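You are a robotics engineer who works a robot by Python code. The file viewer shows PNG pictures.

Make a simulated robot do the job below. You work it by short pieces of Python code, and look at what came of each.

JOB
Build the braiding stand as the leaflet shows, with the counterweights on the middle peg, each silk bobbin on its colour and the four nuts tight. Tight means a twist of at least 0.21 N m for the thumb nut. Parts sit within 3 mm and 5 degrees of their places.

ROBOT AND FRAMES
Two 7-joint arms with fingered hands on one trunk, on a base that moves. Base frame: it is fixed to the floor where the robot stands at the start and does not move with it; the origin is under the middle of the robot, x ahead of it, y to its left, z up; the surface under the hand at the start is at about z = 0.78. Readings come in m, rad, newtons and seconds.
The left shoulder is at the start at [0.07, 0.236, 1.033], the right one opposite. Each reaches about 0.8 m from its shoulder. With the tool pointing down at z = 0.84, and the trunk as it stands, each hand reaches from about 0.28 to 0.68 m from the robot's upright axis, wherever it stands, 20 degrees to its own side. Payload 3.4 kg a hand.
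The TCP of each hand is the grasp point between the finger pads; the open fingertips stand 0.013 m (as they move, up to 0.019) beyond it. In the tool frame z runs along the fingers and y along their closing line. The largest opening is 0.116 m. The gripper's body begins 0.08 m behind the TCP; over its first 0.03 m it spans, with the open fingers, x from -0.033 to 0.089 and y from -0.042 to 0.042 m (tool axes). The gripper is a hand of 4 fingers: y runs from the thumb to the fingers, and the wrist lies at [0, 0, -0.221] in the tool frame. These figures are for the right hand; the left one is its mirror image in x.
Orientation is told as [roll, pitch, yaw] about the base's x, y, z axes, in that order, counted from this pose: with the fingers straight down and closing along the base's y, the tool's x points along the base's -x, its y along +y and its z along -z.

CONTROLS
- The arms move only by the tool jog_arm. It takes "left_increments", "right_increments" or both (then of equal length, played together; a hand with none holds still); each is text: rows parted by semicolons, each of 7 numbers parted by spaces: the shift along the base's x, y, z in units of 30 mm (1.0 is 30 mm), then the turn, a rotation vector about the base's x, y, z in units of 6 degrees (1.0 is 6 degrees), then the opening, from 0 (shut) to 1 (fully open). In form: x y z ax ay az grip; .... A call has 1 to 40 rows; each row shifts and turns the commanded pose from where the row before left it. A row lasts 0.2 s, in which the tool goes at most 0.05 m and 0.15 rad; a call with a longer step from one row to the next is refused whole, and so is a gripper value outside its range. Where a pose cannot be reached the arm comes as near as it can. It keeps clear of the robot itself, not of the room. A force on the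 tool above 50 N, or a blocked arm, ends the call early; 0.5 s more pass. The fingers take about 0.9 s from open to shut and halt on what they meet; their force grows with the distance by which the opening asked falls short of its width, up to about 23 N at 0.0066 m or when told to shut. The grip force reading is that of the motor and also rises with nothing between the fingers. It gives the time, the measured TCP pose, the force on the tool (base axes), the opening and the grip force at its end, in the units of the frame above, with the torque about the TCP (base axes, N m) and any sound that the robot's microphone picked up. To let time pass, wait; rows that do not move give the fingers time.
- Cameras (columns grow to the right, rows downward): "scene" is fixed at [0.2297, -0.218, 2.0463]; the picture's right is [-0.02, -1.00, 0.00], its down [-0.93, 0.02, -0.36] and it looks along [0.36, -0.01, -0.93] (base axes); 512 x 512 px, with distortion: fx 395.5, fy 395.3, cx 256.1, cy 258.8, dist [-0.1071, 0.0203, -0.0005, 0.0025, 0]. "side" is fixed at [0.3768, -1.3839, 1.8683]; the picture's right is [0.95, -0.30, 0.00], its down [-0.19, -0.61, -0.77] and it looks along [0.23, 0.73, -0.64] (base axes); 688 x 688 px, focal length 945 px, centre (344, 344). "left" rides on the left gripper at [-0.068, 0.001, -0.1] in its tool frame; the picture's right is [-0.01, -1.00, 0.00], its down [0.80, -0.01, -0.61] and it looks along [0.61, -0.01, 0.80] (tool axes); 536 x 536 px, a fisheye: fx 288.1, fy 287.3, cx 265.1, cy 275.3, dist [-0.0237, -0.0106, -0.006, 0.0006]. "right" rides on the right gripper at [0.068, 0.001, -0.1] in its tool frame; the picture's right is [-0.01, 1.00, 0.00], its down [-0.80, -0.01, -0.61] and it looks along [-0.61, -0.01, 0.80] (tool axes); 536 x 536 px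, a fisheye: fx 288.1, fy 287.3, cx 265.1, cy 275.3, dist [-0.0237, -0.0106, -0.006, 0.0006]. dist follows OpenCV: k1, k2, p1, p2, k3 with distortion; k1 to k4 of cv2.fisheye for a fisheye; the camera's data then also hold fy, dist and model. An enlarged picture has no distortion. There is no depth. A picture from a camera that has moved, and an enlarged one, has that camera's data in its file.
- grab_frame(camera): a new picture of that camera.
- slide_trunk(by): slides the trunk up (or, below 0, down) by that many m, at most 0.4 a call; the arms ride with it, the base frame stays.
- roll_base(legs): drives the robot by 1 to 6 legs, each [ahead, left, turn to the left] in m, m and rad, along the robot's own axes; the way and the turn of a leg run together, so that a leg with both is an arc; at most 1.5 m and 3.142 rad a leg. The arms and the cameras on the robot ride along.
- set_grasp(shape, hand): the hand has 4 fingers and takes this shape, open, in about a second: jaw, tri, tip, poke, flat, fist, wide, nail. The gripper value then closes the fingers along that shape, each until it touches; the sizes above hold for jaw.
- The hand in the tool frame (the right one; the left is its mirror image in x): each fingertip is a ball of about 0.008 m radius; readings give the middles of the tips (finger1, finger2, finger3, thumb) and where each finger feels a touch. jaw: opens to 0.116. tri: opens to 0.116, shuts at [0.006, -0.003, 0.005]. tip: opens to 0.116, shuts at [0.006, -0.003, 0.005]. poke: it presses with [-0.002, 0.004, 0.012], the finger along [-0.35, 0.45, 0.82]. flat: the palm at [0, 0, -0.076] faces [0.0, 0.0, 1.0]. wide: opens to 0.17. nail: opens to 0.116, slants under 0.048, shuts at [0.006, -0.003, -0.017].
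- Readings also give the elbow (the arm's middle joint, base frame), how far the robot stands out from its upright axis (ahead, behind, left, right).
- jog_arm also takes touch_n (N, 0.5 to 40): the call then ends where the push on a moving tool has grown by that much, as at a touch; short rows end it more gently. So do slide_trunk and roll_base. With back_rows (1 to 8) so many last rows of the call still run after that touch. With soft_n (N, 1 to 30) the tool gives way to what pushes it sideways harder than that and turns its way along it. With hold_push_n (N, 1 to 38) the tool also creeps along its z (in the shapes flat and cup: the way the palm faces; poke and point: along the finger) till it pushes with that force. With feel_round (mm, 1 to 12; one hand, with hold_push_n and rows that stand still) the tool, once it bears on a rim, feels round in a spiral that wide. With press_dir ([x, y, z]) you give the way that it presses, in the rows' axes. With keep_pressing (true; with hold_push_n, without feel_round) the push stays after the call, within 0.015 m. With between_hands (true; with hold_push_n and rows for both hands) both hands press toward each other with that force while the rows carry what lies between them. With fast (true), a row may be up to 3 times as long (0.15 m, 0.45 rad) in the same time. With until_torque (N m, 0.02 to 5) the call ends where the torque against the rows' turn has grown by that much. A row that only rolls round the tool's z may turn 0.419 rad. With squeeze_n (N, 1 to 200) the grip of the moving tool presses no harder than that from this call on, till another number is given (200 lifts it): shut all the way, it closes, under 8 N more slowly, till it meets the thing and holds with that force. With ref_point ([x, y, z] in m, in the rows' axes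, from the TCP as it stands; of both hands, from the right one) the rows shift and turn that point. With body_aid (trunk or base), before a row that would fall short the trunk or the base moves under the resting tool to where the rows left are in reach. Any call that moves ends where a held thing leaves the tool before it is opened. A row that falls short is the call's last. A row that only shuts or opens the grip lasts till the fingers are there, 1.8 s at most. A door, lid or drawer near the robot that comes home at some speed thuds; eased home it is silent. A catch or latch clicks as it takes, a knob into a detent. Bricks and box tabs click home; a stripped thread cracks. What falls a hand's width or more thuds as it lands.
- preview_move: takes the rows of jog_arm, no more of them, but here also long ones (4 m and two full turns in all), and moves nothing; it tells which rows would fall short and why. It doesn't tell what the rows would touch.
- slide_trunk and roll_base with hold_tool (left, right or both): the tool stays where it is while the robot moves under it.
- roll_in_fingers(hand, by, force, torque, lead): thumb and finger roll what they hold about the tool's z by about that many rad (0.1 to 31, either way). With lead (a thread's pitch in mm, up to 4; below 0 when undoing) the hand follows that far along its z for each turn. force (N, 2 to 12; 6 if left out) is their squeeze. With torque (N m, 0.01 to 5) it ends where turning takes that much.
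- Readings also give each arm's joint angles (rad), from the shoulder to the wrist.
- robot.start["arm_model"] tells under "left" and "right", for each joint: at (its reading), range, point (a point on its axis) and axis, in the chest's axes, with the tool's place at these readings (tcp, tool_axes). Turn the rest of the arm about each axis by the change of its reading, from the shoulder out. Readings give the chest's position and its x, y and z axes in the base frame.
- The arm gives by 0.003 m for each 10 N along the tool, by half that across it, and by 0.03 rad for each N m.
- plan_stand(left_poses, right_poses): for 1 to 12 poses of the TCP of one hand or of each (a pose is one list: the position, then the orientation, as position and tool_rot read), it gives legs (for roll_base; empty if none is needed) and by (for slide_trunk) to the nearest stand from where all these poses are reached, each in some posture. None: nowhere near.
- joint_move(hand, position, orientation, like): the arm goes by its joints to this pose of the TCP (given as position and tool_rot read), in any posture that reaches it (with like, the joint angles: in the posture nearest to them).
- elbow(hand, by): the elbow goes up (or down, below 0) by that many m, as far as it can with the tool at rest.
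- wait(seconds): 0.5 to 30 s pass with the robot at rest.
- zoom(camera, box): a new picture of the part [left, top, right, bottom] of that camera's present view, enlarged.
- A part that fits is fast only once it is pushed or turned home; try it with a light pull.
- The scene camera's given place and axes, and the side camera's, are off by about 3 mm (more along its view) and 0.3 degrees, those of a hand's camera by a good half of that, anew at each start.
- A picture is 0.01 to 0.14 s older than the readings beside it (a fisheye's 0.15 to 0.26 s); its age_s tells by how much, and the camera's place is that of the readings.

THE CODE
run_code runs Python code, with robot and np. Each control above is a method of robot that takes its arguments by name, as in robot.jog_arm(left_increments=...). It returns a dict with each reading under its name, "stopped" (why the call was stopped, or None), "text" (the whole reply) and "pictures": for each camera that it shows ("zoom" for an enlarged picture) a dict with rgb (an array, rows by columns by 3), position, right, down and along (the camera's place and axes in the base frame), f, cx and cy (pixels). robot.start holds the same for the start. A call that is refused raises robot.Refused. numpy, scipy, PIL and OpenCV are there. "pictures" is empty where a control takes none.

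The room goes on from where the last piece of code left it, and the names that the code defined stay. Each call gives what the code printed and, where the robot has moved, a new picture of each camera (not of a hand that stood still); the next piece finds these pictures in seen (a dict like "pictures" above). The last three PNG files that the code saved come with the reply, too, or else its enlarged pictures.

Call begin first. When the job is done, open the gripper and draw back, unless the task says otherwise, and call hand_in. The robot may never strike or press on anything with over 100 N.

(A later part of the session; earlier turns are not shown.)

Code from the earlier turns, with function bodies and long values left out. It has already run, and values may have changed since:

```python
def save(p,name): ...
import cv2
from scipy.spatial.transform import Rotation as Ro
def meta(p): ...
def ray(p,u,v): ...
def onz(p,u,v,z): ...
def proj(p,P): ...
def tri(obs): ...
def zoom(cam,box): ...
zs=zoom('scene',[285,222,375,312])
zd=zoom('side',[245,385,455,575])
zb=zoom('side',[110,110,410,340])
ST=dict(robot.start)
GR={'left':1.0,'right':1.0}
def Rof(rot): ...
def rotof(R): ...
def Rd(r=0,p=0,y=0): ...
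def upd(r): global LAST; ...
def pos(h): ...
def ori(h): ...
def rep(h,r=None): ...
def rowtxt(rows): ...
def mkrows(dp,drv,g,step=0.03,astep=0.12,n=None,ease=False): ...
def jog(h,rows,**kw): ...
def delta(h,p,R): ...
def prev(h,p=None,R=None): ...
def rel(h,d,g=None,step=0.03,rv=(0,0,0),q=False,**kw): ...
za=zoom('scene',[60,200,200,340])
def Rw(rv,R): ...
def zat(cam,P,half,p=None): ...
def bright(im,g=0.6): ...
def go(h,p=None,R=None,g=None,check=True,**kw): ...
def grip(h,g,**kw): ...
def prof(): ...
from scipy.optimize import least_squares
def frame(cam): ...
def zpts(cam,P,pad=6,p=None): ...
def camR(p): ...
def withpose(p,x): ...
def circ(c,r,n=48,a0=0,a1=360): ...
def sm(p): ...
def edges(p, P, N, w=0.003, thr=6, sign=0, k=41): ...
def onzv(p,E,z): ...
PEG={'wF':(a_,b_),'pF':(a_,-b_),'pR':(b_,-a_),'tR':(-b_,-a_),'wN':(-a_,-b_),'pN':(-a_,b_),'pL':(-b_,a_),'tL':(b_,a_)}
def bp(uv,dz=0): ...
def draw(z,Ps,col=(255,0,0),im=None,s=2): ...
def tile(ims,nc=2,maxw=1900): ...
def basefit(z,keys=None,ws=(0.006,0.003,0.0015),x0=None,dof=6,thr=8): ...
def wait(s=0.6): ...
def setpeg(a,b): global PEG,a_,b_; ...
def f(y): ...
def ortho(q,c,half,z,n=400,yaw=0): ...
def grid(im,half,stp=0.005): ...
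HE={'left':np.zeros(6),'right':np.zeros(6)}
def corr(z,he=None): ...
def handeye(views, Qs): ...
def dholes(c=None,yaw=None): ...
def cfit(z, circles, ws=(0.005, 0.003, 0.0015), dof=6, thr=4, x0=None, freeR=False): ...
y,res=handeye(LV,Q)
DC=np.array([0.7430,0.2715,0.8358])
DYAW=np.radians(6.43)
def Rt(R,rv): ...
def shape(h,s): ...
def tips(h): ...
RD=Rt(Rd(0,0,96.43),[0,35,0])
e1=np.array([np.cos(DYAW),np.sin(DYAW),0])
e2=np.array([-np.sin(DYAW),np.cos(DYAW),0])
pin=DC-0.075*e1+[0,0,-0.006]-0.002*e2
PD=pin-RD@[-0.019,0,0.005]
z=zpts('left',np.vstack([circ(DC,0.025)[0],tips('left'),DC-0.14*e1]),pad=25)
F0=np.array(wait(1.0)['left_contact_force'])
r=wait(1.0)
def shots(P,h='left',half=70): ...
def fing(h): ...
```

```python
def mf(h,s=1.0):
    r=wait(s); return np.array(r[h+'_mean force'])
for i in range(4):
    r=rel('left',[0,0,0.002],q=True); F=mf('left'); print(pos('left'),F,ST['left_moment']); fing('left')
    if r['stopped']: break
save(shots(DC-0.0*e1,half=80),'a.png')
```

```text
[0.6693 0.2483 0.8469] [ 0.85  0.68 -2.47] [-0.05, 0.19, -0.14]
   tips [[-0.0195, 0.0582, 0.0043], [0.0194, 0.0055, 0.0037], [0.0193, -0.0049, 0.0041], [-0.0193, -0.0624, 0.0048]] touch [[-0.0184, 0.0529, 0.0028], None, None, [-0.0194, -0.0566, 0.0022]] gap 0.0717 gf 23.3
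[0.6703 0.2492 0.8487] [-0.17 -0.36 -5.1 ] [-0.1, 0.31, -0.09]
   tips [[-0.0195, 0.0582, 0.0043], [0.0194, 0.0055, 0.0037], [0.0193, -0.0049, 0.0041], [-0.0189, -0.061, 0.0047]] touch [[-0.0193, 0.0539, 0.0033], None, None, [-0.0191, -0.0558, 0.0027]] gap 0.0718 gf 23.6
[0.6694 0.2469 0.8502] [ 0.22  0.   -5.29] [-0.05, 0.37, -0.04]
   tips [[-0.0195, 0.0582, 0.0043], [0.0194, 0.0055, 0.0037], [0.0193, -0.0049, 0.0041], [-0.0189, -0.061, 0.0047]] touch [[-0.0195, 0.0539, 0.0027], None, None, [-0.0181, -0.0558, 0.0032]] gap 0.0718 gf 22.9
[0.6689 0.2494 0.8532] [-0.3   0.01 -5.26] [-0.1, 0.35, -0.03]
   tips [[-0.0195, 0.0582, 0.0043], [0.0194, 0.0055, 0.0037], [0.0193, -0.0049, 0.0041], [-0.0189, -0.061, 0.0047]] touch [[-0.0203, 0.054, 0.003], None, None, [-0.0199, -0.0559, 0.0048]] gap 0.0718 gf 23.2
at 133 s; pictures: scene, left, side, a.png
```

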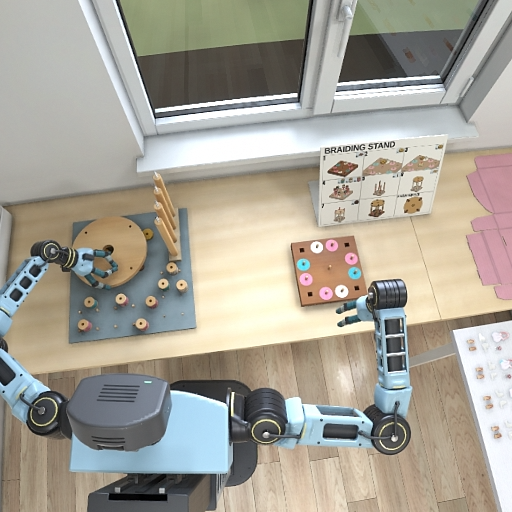

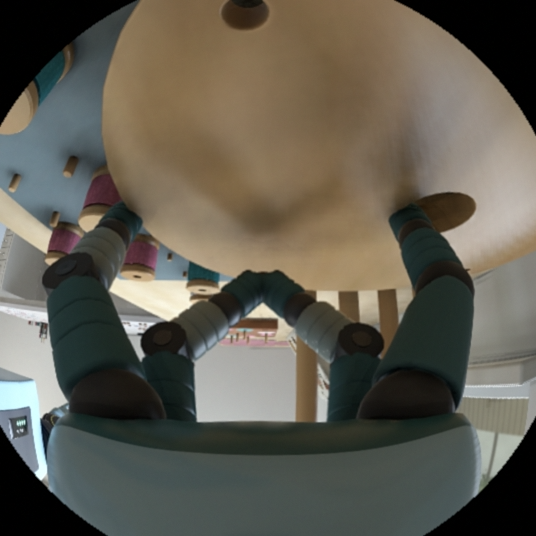

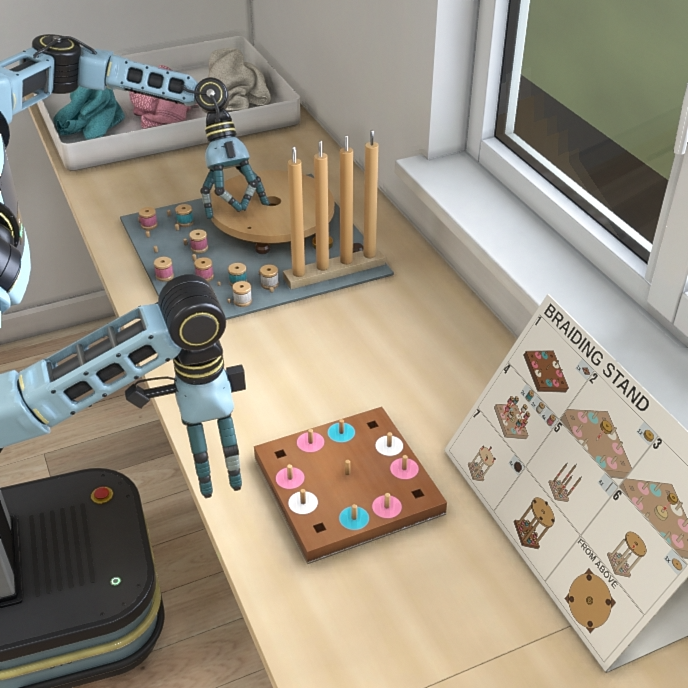

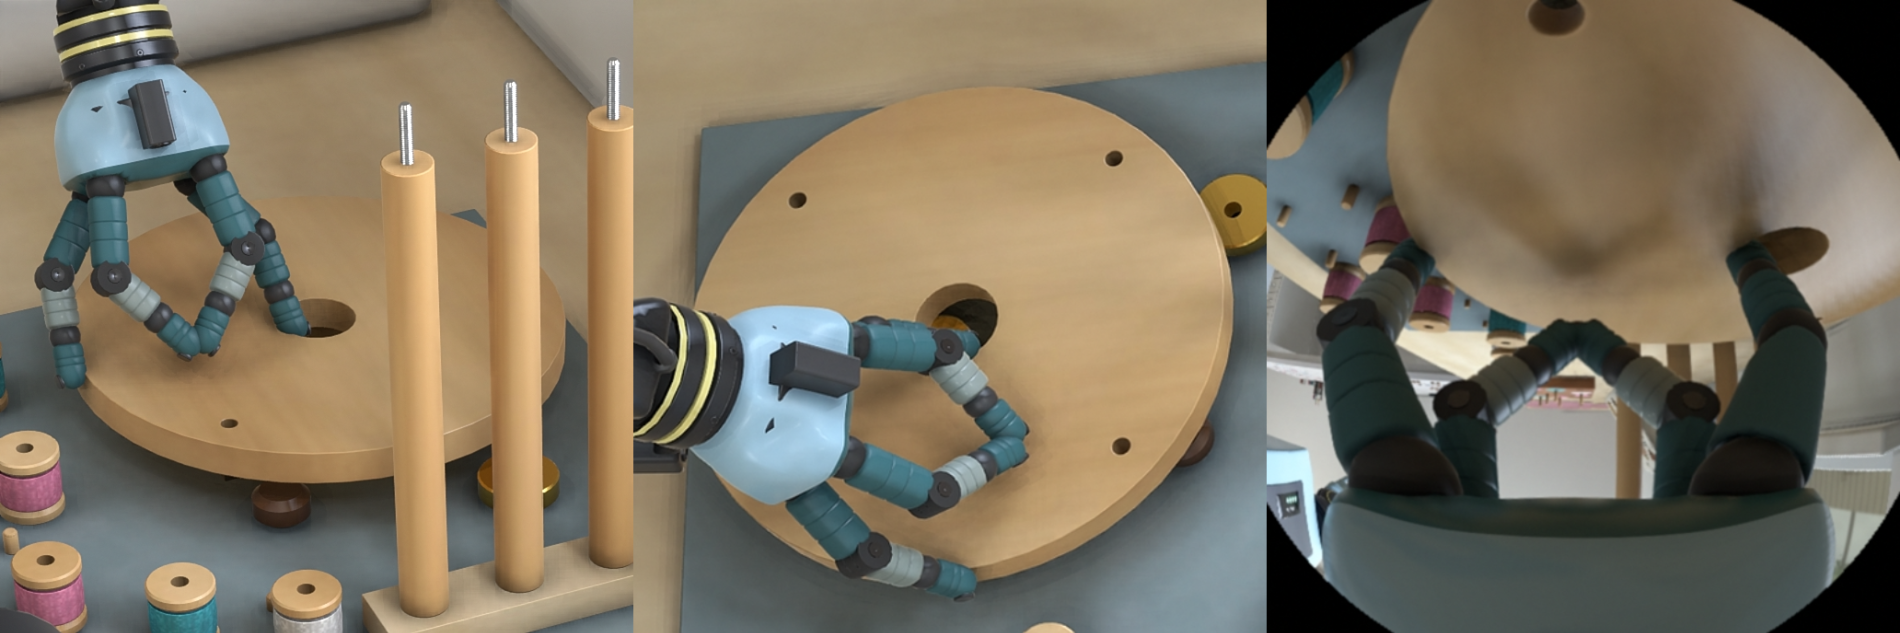

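```python
rel('left',[0,0,-0.008],step=0.002); print(mf('left'))
grip('left',0.74); jog('left',[[0,0,0,0,0,0,0.74]]*5); fing('left'); print(mf('left'))
r=rel('left',-0.0015*e2+[0,0,-0.0065],step=0.002,touch_n=4); print(mf('left')); print(tips('left'))
def shut(h,n=20,**kw):
    r=jog(h,[[0,0,0,0,0,0,0]]*n,**kw); fing(h); return r
shut('left',25); print(mf('left'),ST['left_moment']); print(tips('left'))
save(shots(DC-0.0*e1,half=80),'a.png')
```

```text
L t 134.4 p [0.6684 0.25   0.8472] rot [-0.4 35.1 95.9] F [-0.4, -1.1, 4.0] M [0.06, -0.01, 0.09] gap 0.0718 gf 22.7  
[-1.2  -1.11  4.73]
   tips [[-0.0184, 0.0703, 0.0021], [0.0188, 0.07, 0.0018], [0.0189, -0.0696, 0.0021], [-0.0182, -0.0704, 0.0024]] touch None gap 0.1252 gf 0.0
[ 0.11  0.19 -0.09]
L t 141.4 p [0.6697 0.248  0.8389] rot [-0.2 35.1 95.8] F [-0.7, -0.7, 0.0] M [0.02, 0.03, 0.02] gap 0.1252 gf 0.0  
[-0.15 -0.25  0.1 ]
[[0.5984 0.2547 0.8264]
 [0.6017 0.2246 0.848 ]
 [0.7406 0.2386 0.8481]
 [0.7384 0.2687 0.8265]]
   tips [[-0.0188, 0.061, 0.006], [0.019, 0.0032, 0.0043], [0.0184, -0.0073, 0.0043], [-0.0187, -0.0615, 0.0049]] touch [[-0.0197, 0.0532, -0.0057], None, None, [-0.0185, -0.0556, -0.0058]] gap 0.0704 gf 22.7
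[0.71 0.98 2.19] [0.0, -0.01, 0.0]
[[0.6083 0.2539 0.8233]
 [0.6689 0.23   0.8466]
 [0.6792 0.2316 0.8463]
 [0.7301 0.2671 0.8247]]
at 149 s; pictures: scene, left, side, a.png
```

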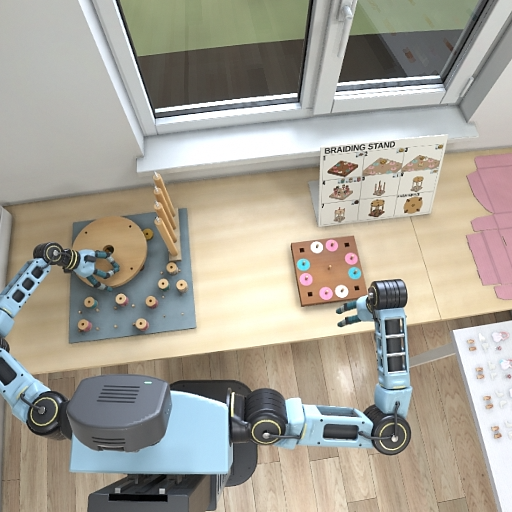

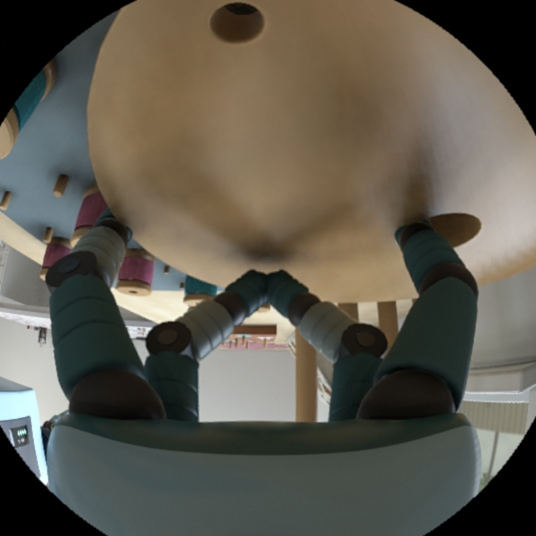

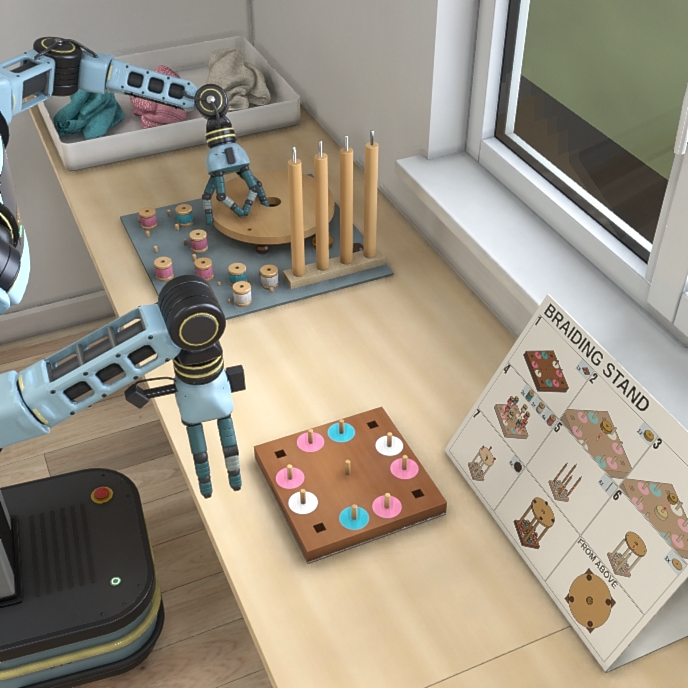

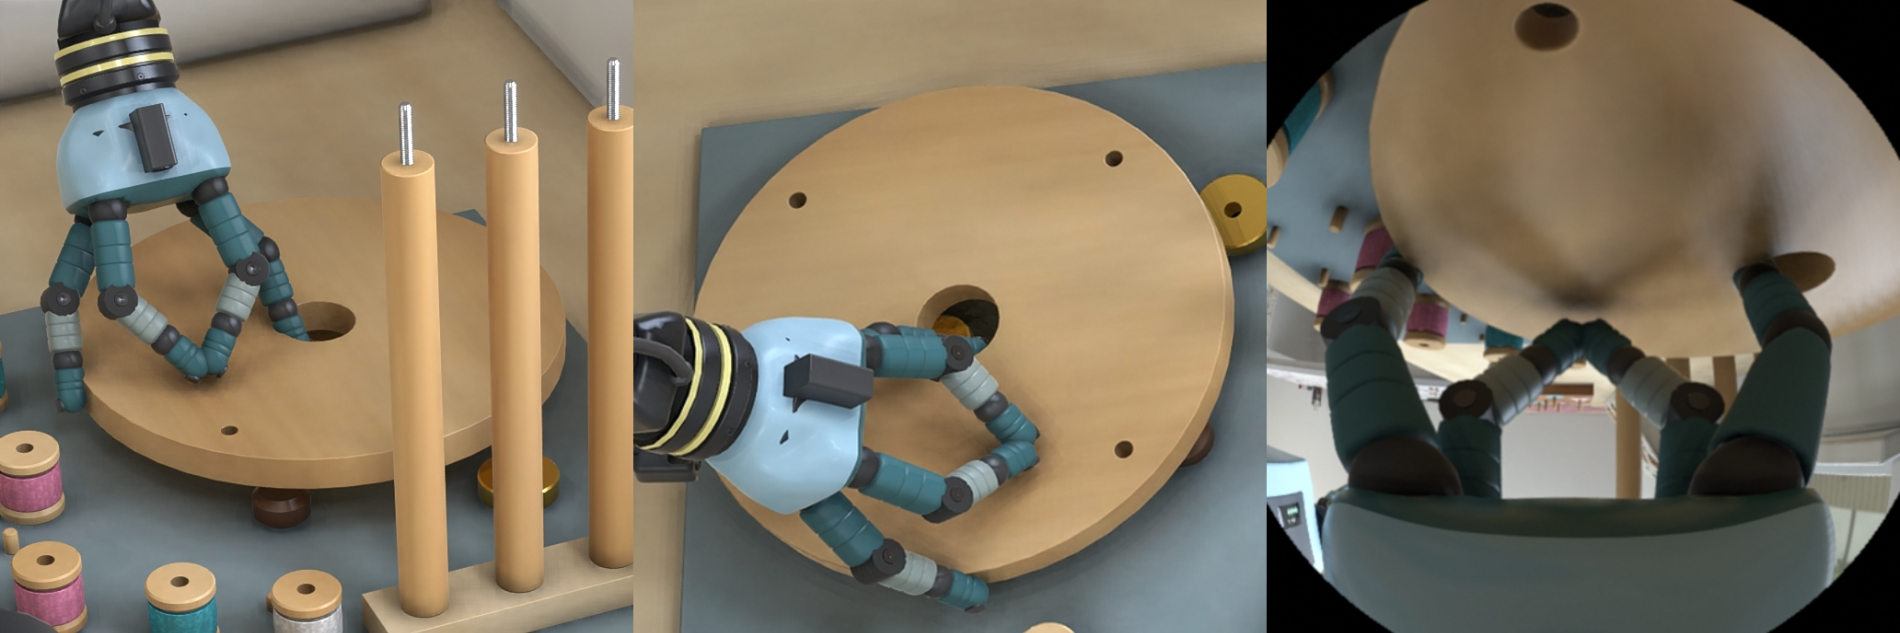

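```python
DC=np.array([0.7430,0.2715,0.835]); HR=0.1103
def dholes(c=None,yaw=None):
    c=DC if c is None else c; yaw=DYAW if yaw is None else yaw
    return [c+HR*np.array([np.cos(yaw+np.pi/4+k*np.pi/2),np.sin(yaw+np.pi/4+k*np.pi/2),0]) for k in range(4)]
setpeg(0.08225,0.02604); RC=0.0212; s_=0.078
SOC={'sFL':(s_,s_),'sFR':(s_,-s_),'sNR':(-s_,-s_),'sNL':(-s_,s_)}
def jointcam(pairs):
    # pairs: (zoom picture, circles); one pose correction for all
    data=[]
    for z,cs in pairs:
        x,E,dr,r=cfit(z,cs,ws=(0.008,0.004,0.002),dof=2)
        q=withpose(z,x); Es=[];C=[];Rr=[]
        for c in cs:
            P,N=circ(c[0],c[1],*c[3:]); E,ok,b=edges(q,P,N,w=0.002,thr=5,sign=c[2]); Es.append(E[ok]); C+=[c[0]]*ok.sum(); Rr+=[c[1]]*ok.sum()
        data.append((z,np.vstack(Es),np.array(C),np.array(Rr))); print('  shift',x[:2]*1000,len(C))
    def f(x): return np.concatenate([(np.linalg.norm(onzv(withpose(z,x),E,C[:,2])-C,axis=1)-Rr)*1000 for z,E,C,Rr in data]+[x[:3]/0.003,x[3:]/0.005])
    s=least_squares(f,np.zeros(6),loss='soft_l1',f_scale=0.5,x_scale=0.001); print(s.x[:3]*1000,np.degrees(s.x[3:]),np.median(abs(s.fun)))
    Rc=camR(data[0][0]); return np.r_[Rc.T@s.x[:3],Rc.T@s.x[3:]]
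bcs=[(bp(v),RC,-1,32) for v in PEG.values()]
HE['scene']=jointcam([(zs,bcs),(za,[(DC,0.02,1,32)]+[(h,0.0041,1,20) for h in dholes()])])
HE['side']=jointcam([(zd,bcs),(zb,[(DC,0.02,1,48),(dholes()[2],0.0041,1,20)])])
for z,c in[(zs,'scene'),(za,'scene'),(zd,'side'),(zb,'side')]: z['cam']=c
def discpose(cams,c0,yaw0,ws=(0.006,0.003,0.002),rv0=(0,0),show=None,thr=4):
    # 6-dof pose of the disc's top face from corrected pictures
    x=np.r_[c0,rv0,yaw0]
    mod=[circ([0,0,0],0.1298,120)+(0,),circ([0,0,0],0.02,32)+(1,)]+[circ(h,0.0041,16)+(1,) for h in dholes(np.zeros(3),0)]
    def TR(x): return Ro.from_rotvec([x[3],x[4],0]).as_matrix()@Ro.from_rotvec([0,0,x[5]]).as_matrix()
    for w in ws:
        D=[]
        for q in cams:
            for j,(P,N,sg) in enumerate(mod):
                R=TR(x); Pw=P@R.T+x[:3]; Nw=N@R.T
                m=((Pw-q['position'])@q['along']>0.02)
                if j==0: m&=((q['position']-Pw)*Nw).sum(1)<0
                if m.sum()<2: continue
                E,ok,b=edges(q,Pw[m],Nw[m],w=w if j<2 else min(w,0.0037),thr=thr,sign=sg)
                if ok.sum(): D.append((q,P[m][ok],N[m][ok],E[ok]))
        def f(x):
            R=TR(x); out=[]
            for q,P,N,E in D:
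                Pw=P@R.T+x[:3]; T=np.cross([0,0,1.],N)@R.T
                a=np.atleast_2d(proj(q,Pw)); b=np.atleast_2d(proj(q,Pw+T*0.001)); t=b-a; t/=np.linalg.norm(t,axis=1)[:,None]
                out.append((t[:,0]*(E-a)[:,1]-t[:,1]*(E-a)[:,0]))
            return np.concatenate(out)
        s=least_squares(f,x,loss='cauchy',f_scale=0.6,x_scale=0.001); x=s.x
    if show:
        R=TR(x); save(tile([draw(q,np.vstack([m[0] for m in mod])@R.T+x[:3],s=1) for q in cams],len(cams)),show)
    print('disc c',x[:3],'tilt',np.degrees(x[3:5]).round(2),'yaw',np.degrees(x[5]).round(2),'n',len(s.fun),'res',np.median(abs(s.fun)).round(2))
    return x
def fixedviews(P): return [corr(zpts(c,P)) for c in('scene','side')]
x0=discpose(fixedviews(circ(DC,0.14)[0]),DC,DYAW)
for dz in [0.005,0.005,0.006]:
    r=rel('left',[0,0,dz],step=0.002,q=True); F=mf('left'); print(pos('left'),F,ST['left_moment']); fing('left')
    if r['stopped']: break
x1=discpose(fixedviews(circ(DC,0.14)[0]),DC+[0,0,0.01],DYAW,ws=(0.008,0.005,0.003,0.002))
print(mf('left',8),ST['left_moment']); fing('left')
x2=discpose(fixedviews(circ(DC,0.14)[0]),x1[:3],x1[5],rv0=x1[3:5],show='a.png')
```

```text
shift [2.5352 1.1103] 256
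  shift [1.2743 0.9341] 112
[ 0.9084 -0.7088 -1.2249] [ 0.0386 -0.0675  0.1051] 0.0936516949183383
  shift [-0.155   1.0484] 242
  shift [-0.0021  3.3862] 68
[ 1.978  -1.5075 -0.8978] [0.113  0.0994 0.0253] 0.11527364404199589
disc c [0.7423 0.2719 0.8348] tilt [0.08 0.18] yaw 7.38 n 224 res 0.3
[0.6701 0.2478 0.8417] [ 0.3   0.45 -4.35] [-0.11, 0.23, 0.02]
   tips [[-0.0188, 0.061, 0.006], [0.019, 0.0032, 0.0043], [0.0184, -0.0073, 0.0043], [-0.0191, -0.0607, 0.0045]] touch [[-0.0192, 0.0551, -0.0062], None, None, [-0.0188, -0.0545, -0.0045]] gap 0.0704 gf 22.9
[0.6707 0.247  0.8492] [ 0.2  -0.02 -5.84] [-0.12, 0.45, -0.03]
   tips [[-0.0188, 0.061, 0.006], [0.019, 0.0032, 0.0043], [0.0184, -0.0073, 0.0043], [-0.0191, -0.0607, 0.0045]] touch [[-0.019, 0.0546, -0.0059], None, None, [-0.0189, -0.0555, -0.0039]] gap 0.0702 gf 23.0
[0.6701 0.2462 0.8548] [-0.11 -0.23 -5.98] [-0.19, 0.43, 0.01]
   tips [[-0.0188, 0.061, 0.006], [0.019, 0.0032, 0.0043], [0.0184, -0.0073, 0.0043], [-0.0191, -0.0607, 0.0045]] touch [[-0.0184, 0.0545, -0.0063], None, None, [-0.0194, -0.0552, -0.0036]] gap 0.0702 gf 23.3
disc c [0.7422 0.2707 0.8483] tilt [0.63 1.23] yaw 7.54 n 229 res 0.33
[ 0.02  0.06 -5.91] [-0.11, 0.41, 0.02]
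   tips [[-0.0188, 0.061, 0.006], [0.019, 0.0032, 0.0043], [0.0184, -0.0073, 0.0043], [-0.0191, -0.0607, 0.0045]] touch [[-0.019, 0.0555, -0.0063], None, None, [-0.0193, -0.0551, -0.0039]] gap 0.0702 gf 23.1
disc c [0.7423 0.2706 0.8484] tilt [0.55 1.13] yaw 7.47 n 224 res 0.29
at 164 s; pictures: scene, left, side, a.png
```

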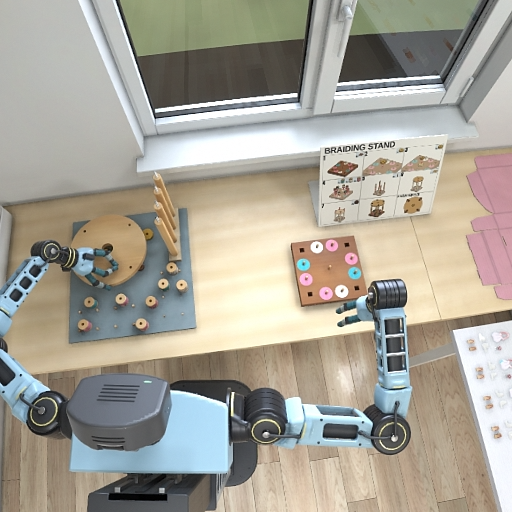

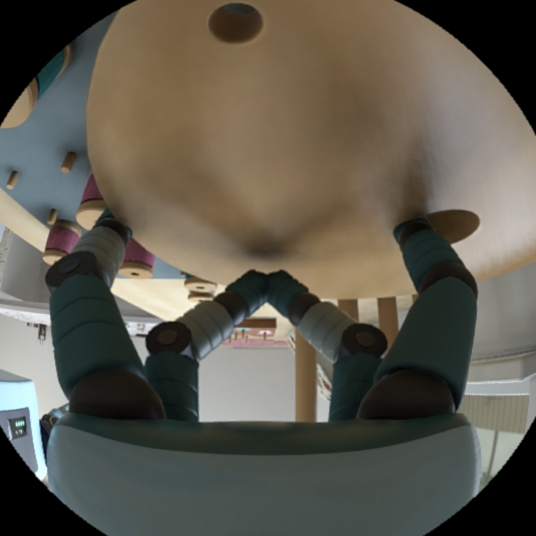

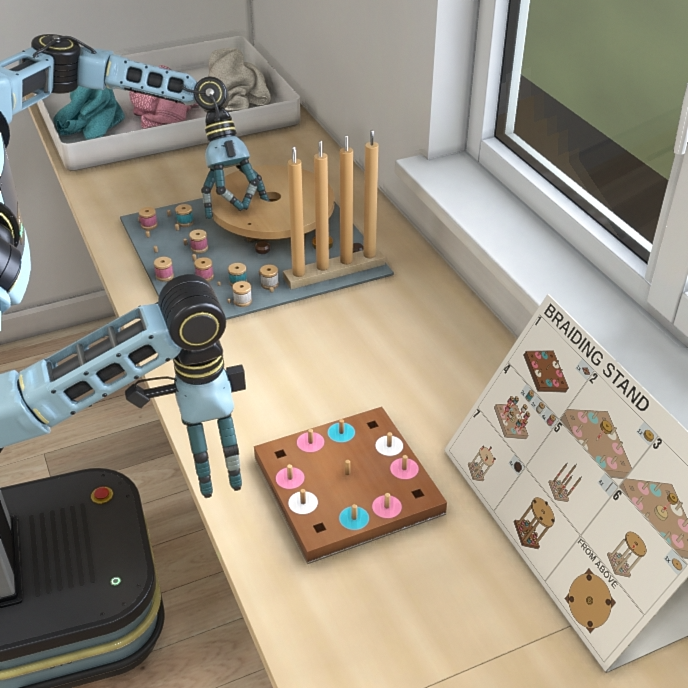

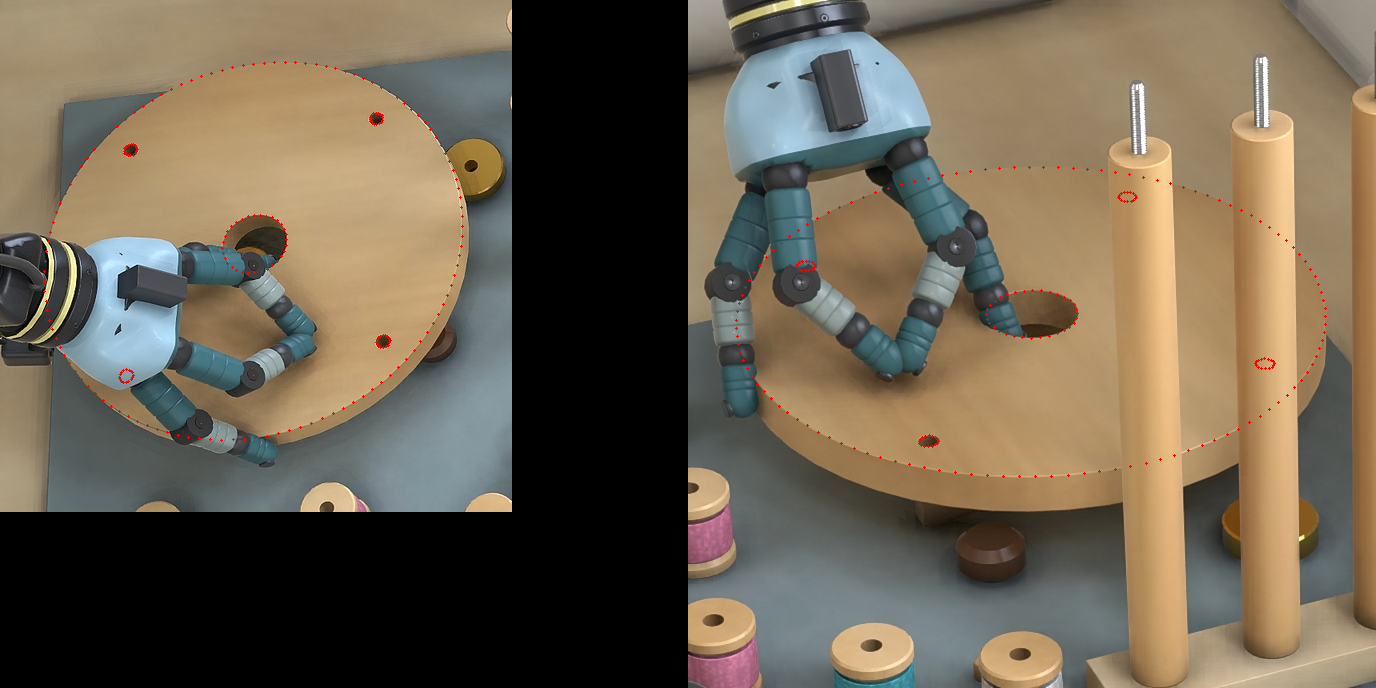

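```python
def prevpath(h,ds):
    rows=[]
    for d in ds: rows+=mkrows(d[:3],np.radians(d[3:]) if len(d)>3 else (0,0,0),GR[h],step=0.05,astep=0.15)
    return robot.preview_move(**{h+'_increments':rowtxt(rows)})['text'].split('\n')[0]
def smooth(h,d,vmax=0.012,rv=(0,0,0),amax=0.05,**kw):
    d=np.array(d,float); rv=np.radians(rv); n=int(np.ceil(max(np.linalg.norm(d)/vmax,np.linalg.norm(rv)/amax,1)))
    w=np.r_[0.25,0.5,0.75,np.ones(max(n-3,0)),0.75,0.5,0.25] if n>3 else np.ones(n)
    w=w/w.sum(); rows=[list(d*k/0.03)+list(np.degrees(rv)*k/6)+[GR[h]] for k in w]
    while rows:
        r=jog(h,rows[:40],**kw); rows=rows[40:]
        if r['stopped']: break
    rep(h); return r
print(prevpath('left',[[0,0,0.035],[-0.175,-0.02,0],[0,-0.44,0]]))
smooth('left',[0,0,0.035],0.006); smooth('left',[-0.175,-0.02,0]); print(mf('left')); fing('left')
print(ST['left_joint angles'],ST['left_elbow'])
```

```text
every row is in reach
L t 166.0 p [0.6698 0.2474 0.8897] rot [ 0.  35.1 96.1] F [0.3, -0.7, -5.7] M [-0.18, 0.44, 0.02] gap 0.0702 gf 23.2  
L t 170.2 p [0.4965 0.2287 0.8911] rot [ 0.  35.1 96.1] F [-0.6, 0.1, -5.8] M [-0.15, 0.46, 0.0] gap 0.0701 gf 23.2  
[ 0.12 -0.14 -5.92]
   tips [[-0.019, 0.0606, 0.0053], [0.019, 0.0032, 0.0043], [0.0184, -0.0073, 0.0043], [-0.0179, -0.0611, 0.0054]] touch [[-0.0198, 0.0535, -0.0062], None, None, [-0.0188, -0.0555, -0.0024]] gap 0.0701 gf 23.1
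[1.379, 1.641, -1.599, 2.272, -1.183, 1.012, 0.555] [0.2253, 0.5091, 1.1297]
at 171 s; pictures: scene, left, side
```

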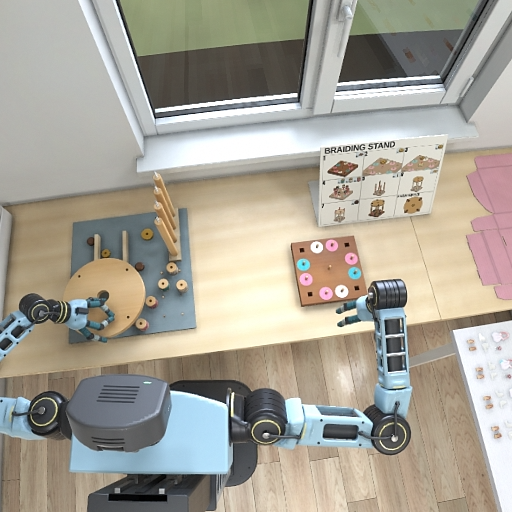

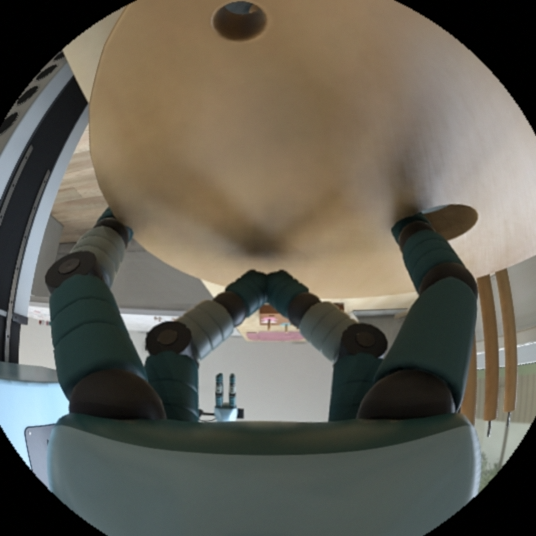

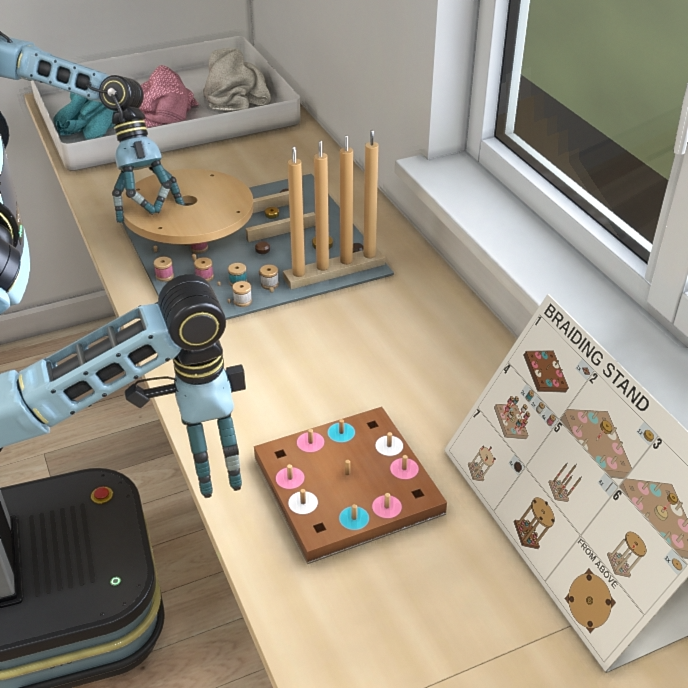

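```python
for d in [[0,-0.11,0],[0,-0.11,0],[0,-0.11,0],[0.02,-0.11,0]]:
    r=smooth('left',d,0.007); F=mf('left',0.6); fing('left')
    t=LAST.get('left_touch')
    if r['stopped'] or t[3] is None or t[3][2]>0.003: print('halt'); break
c=pos('left')+[0.073,0.023,-0.006]
x3=discpose(fixedviews(circ(c,0.14)[0]),c,x2[5],rv0=x2[3:5],ws=(0.01,0.006,0.003,0.002),show='a.png')
```

```text
L t 175.6 p [0.4956 0.1171 0.8908] rot [ 0.  35.1 96. ] F [-0.6, 0.9, -6.1] M [-0.13, 0.44, -0.01] gap 0.0701 gf 23.6  
   tips [[-0.019, 0.0606, 0.0053], [0.019, 0.0032, 0.0043], [0.0184, -0.0073, 0.0043], [-0.0179, -0.0611, 0.0054]] touch [[-0.0193, 0.0538, -0.0045], None, None, [-0.0188, -0.0556, -0.001]] gap 0.0701 gf 22.7
L t 180.6 p [0.494  0.0057 0.8889] rot [ 0.  35.1 96.1] F [-0.3, -0.3, -6.0] M [-0.16, 0.4, 0.01] gap 0.0701 gf 22.8  
   tips [[-0.0197, 0.0603, 0.0058], [0.019, 0.0032, 0.0043], [0.0184, -0.0073, 0.0043], [-0.0179, -0.0611, 0.0054]] touch [[-0.0181, 0.0538, -0.0039], None, None, [-0.0184, -0.056, 0.0006]] gap 0.0701 gf 22.8
L t 182.7 p [ 0.4928 -0.0072  0.8927] rot [-0.8 35.  95.6] F [-0.6, -0.1, -0.1] M [0.02, 0.02, 0.01] gap 0.0178 gf 0.1 STOP: stopped in row 6 (left hand): the held thing left the tool; the commanded pose is now the measured one
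   tips [[-0.0185, 0.0055, 0.0052], [0.0186, 0.008, 0.0057], [0.0192, -0.0074, 0.0064], [-0.018, -0.0167, 0.0048]] touch None gap 0.0054 gf 0.0
halt
disc c [0.5684 0.0179 0.8847] tilt [0.54 2.57] yaw 8.78 n 62 res 1.07
at 183 s; pictures: scene, left, side, a.png
```

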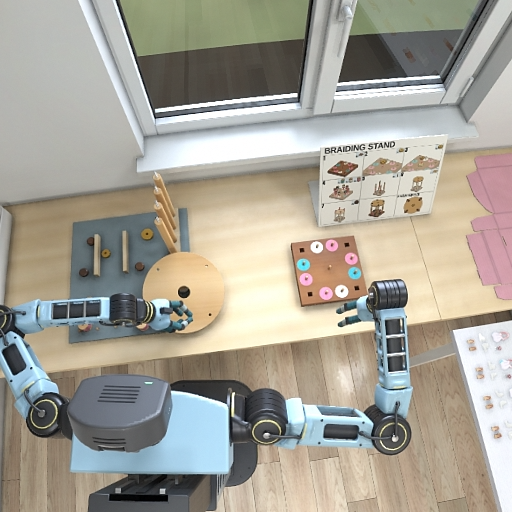

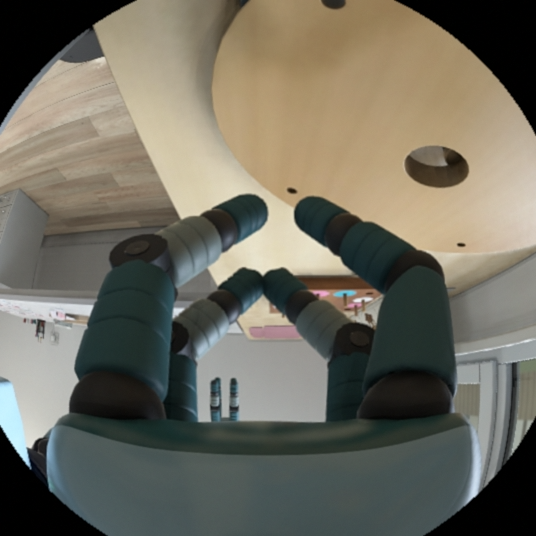

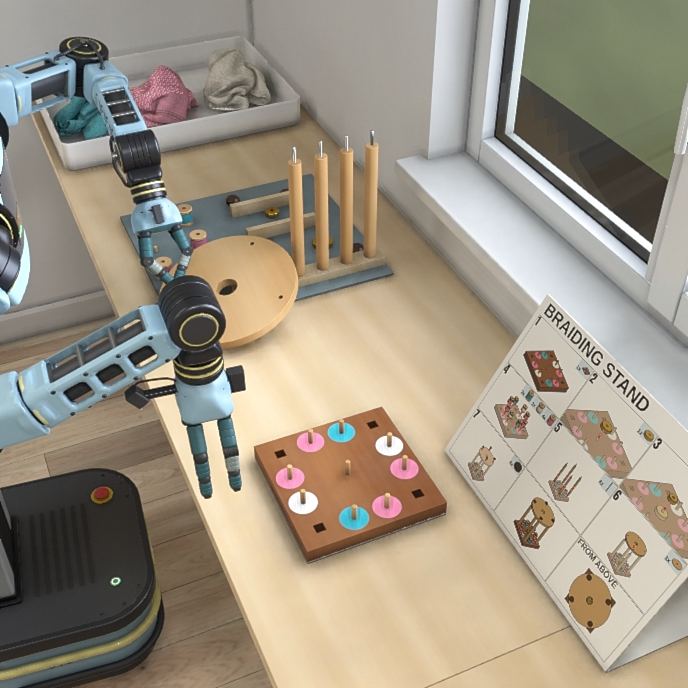

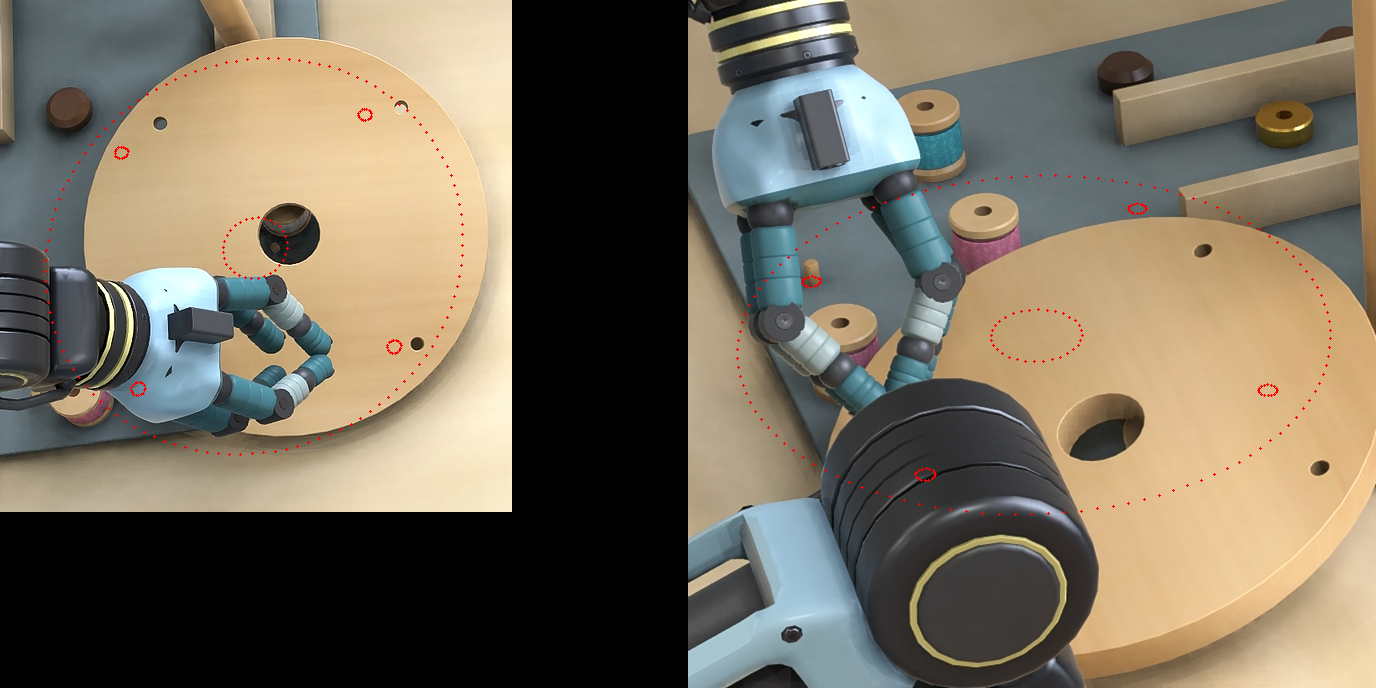

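```python
print(r['text'][:1200])
rel('left',[0,0,0.10]); shape('left','jaw')
go('right',[0.45,-0.45,1.0],Rd(0,0,0)); 
go('left',[0.45,0.30,1.05],Rd(0,0,100)); wait()
c=np.array([0.585,0.0,0.83])
fv=fixedviews(np.vstack([circ(c,0.16)[0],circ(c+[0,0.1,0],0.15)[0]]))
save(tile([cv2.resize(q['rgb'],(940,940),interpolation=cv2.INTER_CUBIC) for q in fv]),'a.png')
```

```text
time: 182.7
left_position: [0.4928, -0.0072, 0.8927]
left_tool_rot: [-0.014, 0.611, 1.669]
left_contact_force: [-0.6, -0.1, -0.1]
left_moment: [0.02, 0.02, 0.01]
left_finger_gap: 0.0178
left_grip_force: 0.1
left_shape: wide
left_fingertips: [[-0.0194, 0.0146, 0.0048], [0.0193, 0.0059, 0.0061], [0.0192, -0.0074, 0.0064], [-0.0171, -0.0277, 0.0052]]
left_joint angles: [1.475, 0.82, -1.689, 2.29, -1.77, 0.862, 1.592]
left_elbow: [0.4224, 0.4157, 1.1093]
right_position: [0.4674, -0.5194, 0.9773]
right_tool_rot: [-0.01, -0.002, 0.002]
right_contact_force: [0.0, 0.2, -0.1]
right_moment: [0.0, 0.0, -0.01]
right_finger_gap: 0.1157
right_grip_force: 0.0
right_shape: jaw
right_fingertips: [[0.0186, 0.0661, 0.0047], [-0.0189, 0.0665, 0.0046], [-0.0187, -0.0656, 0.0045], [0.019, -0.0667, 0.0049]]
right_joint angles: [2.234, 1.862, -1.885, 1.908, -1.648, 1.934, 1.63]
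right_elbow: [0.1824, -0.5044, 1.0946]
left joints allow a turn about the tool's z of: [4.538, -1.396]
trunk travel left (down, up): [-0.639, 0.301]
robot x, y, heading: [0.1475, -0.0015, 0.0]
stands out: [0.406, 0.263, 0.48, 0.595]
chest position: [0.1469, -0.0006, 1.1317]
chest axes: [[1.0, 0.0, -0.0014], [0.0, 1.0, 0.0007], [0.0
L t 184.8 p [ 0.494  -0.009   0.9929] rot [-0.7 34.7 95.6] F [0.7, 0.3, 0.6] M [0.01, -0.01, 0.01] gap 0.0 gf 23.0  
R t 186.9 p [ 0.4504 -0.4524  0.9997] rot [-0.3  0.1 -0.1] F [-0.7, -0.2, 0.6] M [0.01, -0.01, -0.03] gap 0.1157 gf 0.0  
L t 189.5 p [0.4489 0.3019 1.0507] rot [ 0.1  0.4 99.9] F [0.1, -0.7, -0.5] M [-0.02, 0.01, -0.01] gap 0.1158 gf 0.1
at 190 s; pictures: scene, right, left, side, a.png
```

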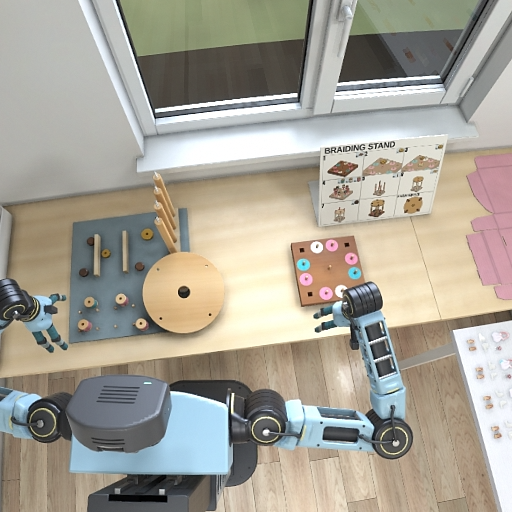

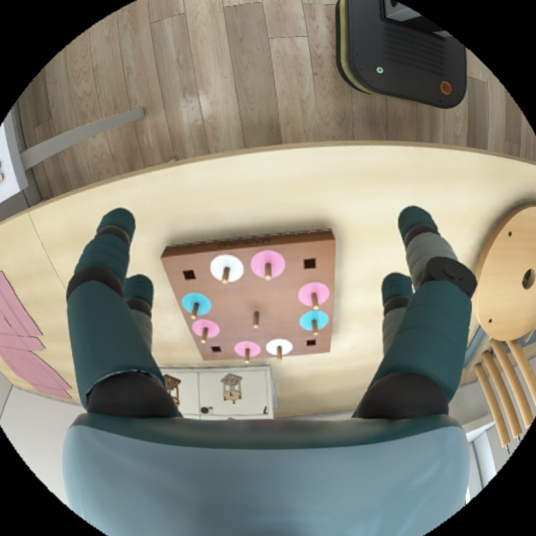

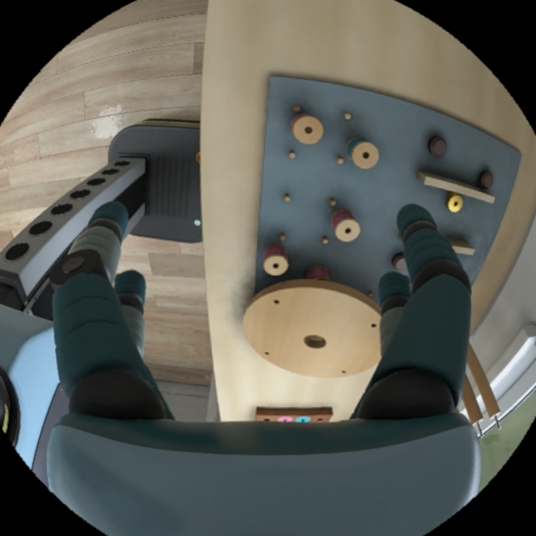

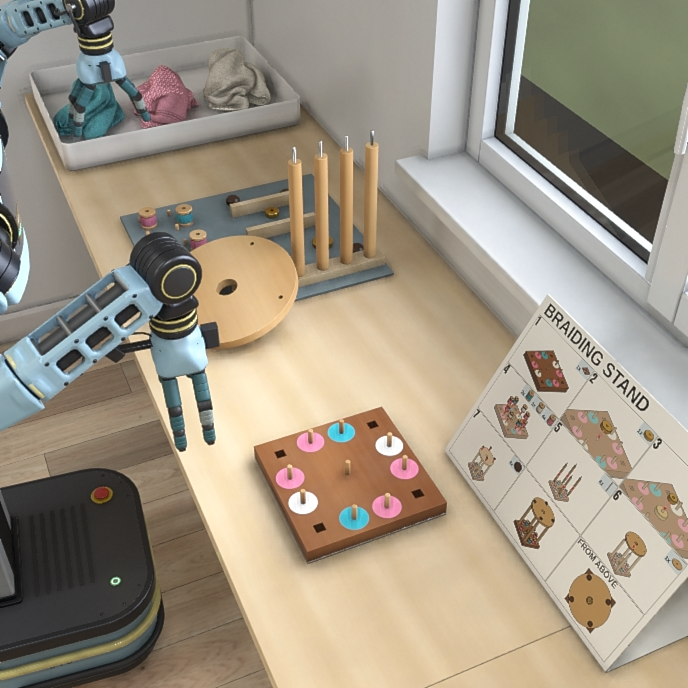

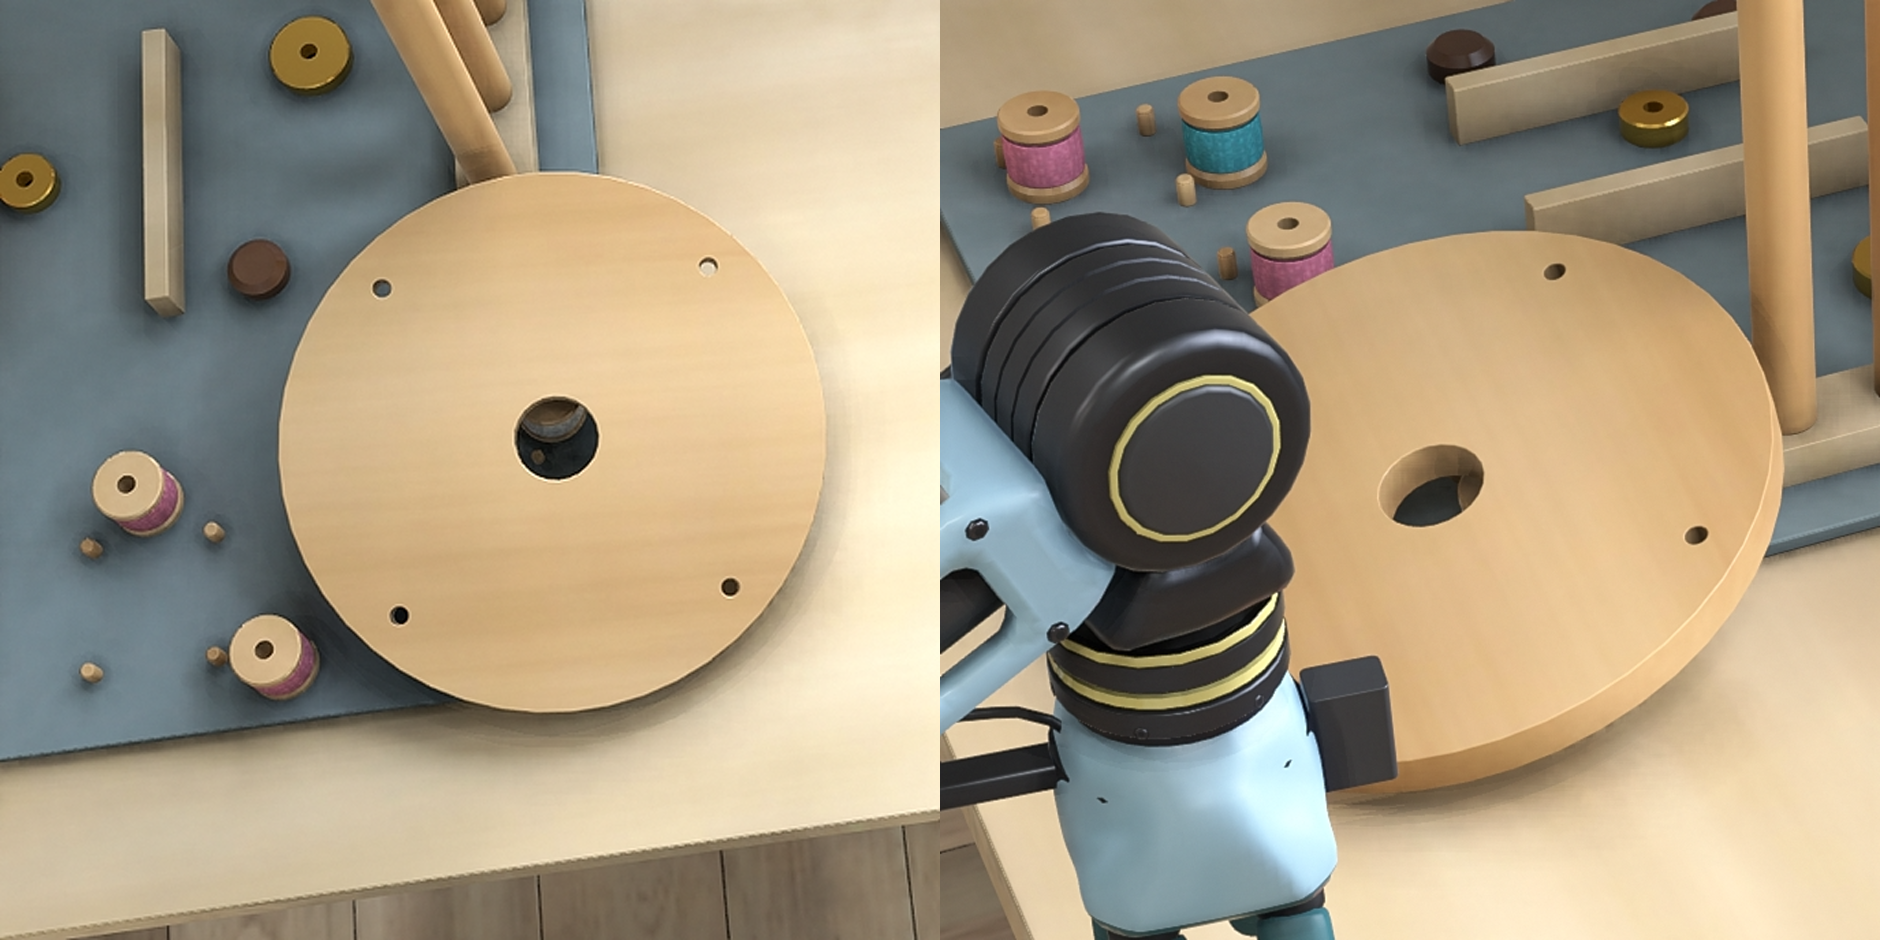

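```python
k0=512/940; k1=688/940
Xc,_=tri([(fv[0],557*k0,438*k0),(fv[1],(1431-940)*k1,486*k1)])
Xa,_=tri([(fv[0],381*k0,288*k0),(fv[1],(1555-940)*k1,271*k1)])
Xb,_=tri([(fv[0],708*k0,266*k0),(fv[1],(1696-940)*k1,535*k1)])
n=np.cross(Xb-Xc,Xa-Xc); n/=np.linalg.norm(n); print(Xc,Xa,Xb,n)
rv=np.cross([0,0,1],n); rv*=np.arccos(n[2])/np.linalg.norm(rv)
m=Ro.from_rotvec(rv).inv().apply((Xa+Xb)/2-Xc); yw=np.arctan2(m[1],m[0])
xD=discpose(fv,Xc,yw,rv0=rv[:2],show='a.png')
def DR(x): return Ro.from_rotvec([x[3],x[4],0]).as_matrix()@Ro.from_rotvec([0,0,x[5]]).as_matrix()
for az in range(0,360,30):
    print(az, xD[:3]+DR(xD)@[0.13*np.cos(np.radians(az)),0.13*np.sin(np.radians(az)),-0.02])
```

```text
[0.591  0.0054 0.8376] [0.6593 0.0883 0.8659] [ 0.6742 -0.0662  0.8475] [-0.2321 -0.1374  0.9629]
disc c [0.5913 0.0061 0.8377] tilt [  8.03 -13.51] yaw 4.72 n 330 res 0.21
0 [0.7217 0.0174 0.8501]
30 [0.6986 0.0805 0.8536]
60 [0.648  0.1244 0.8477]
90 [0.5834 0.1374 0.8339]
120 [0.5222 0.1159 0.816 ]
150 [0.4807 0.0658 0.7988]
180 [0.4701 0.0004 0.7868]
210 [ 0.4932 -0.0627  0.7833]
240 [ 0.5439 -0.1066  0.7893]
270 [ 0.6084 -0.1196  0.803 ]
300 [ 0.6697 -0.0981  0.8209]
330 [ 0.7111 -0.048   0.8381]
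at 190 s; pictures: a.png
```

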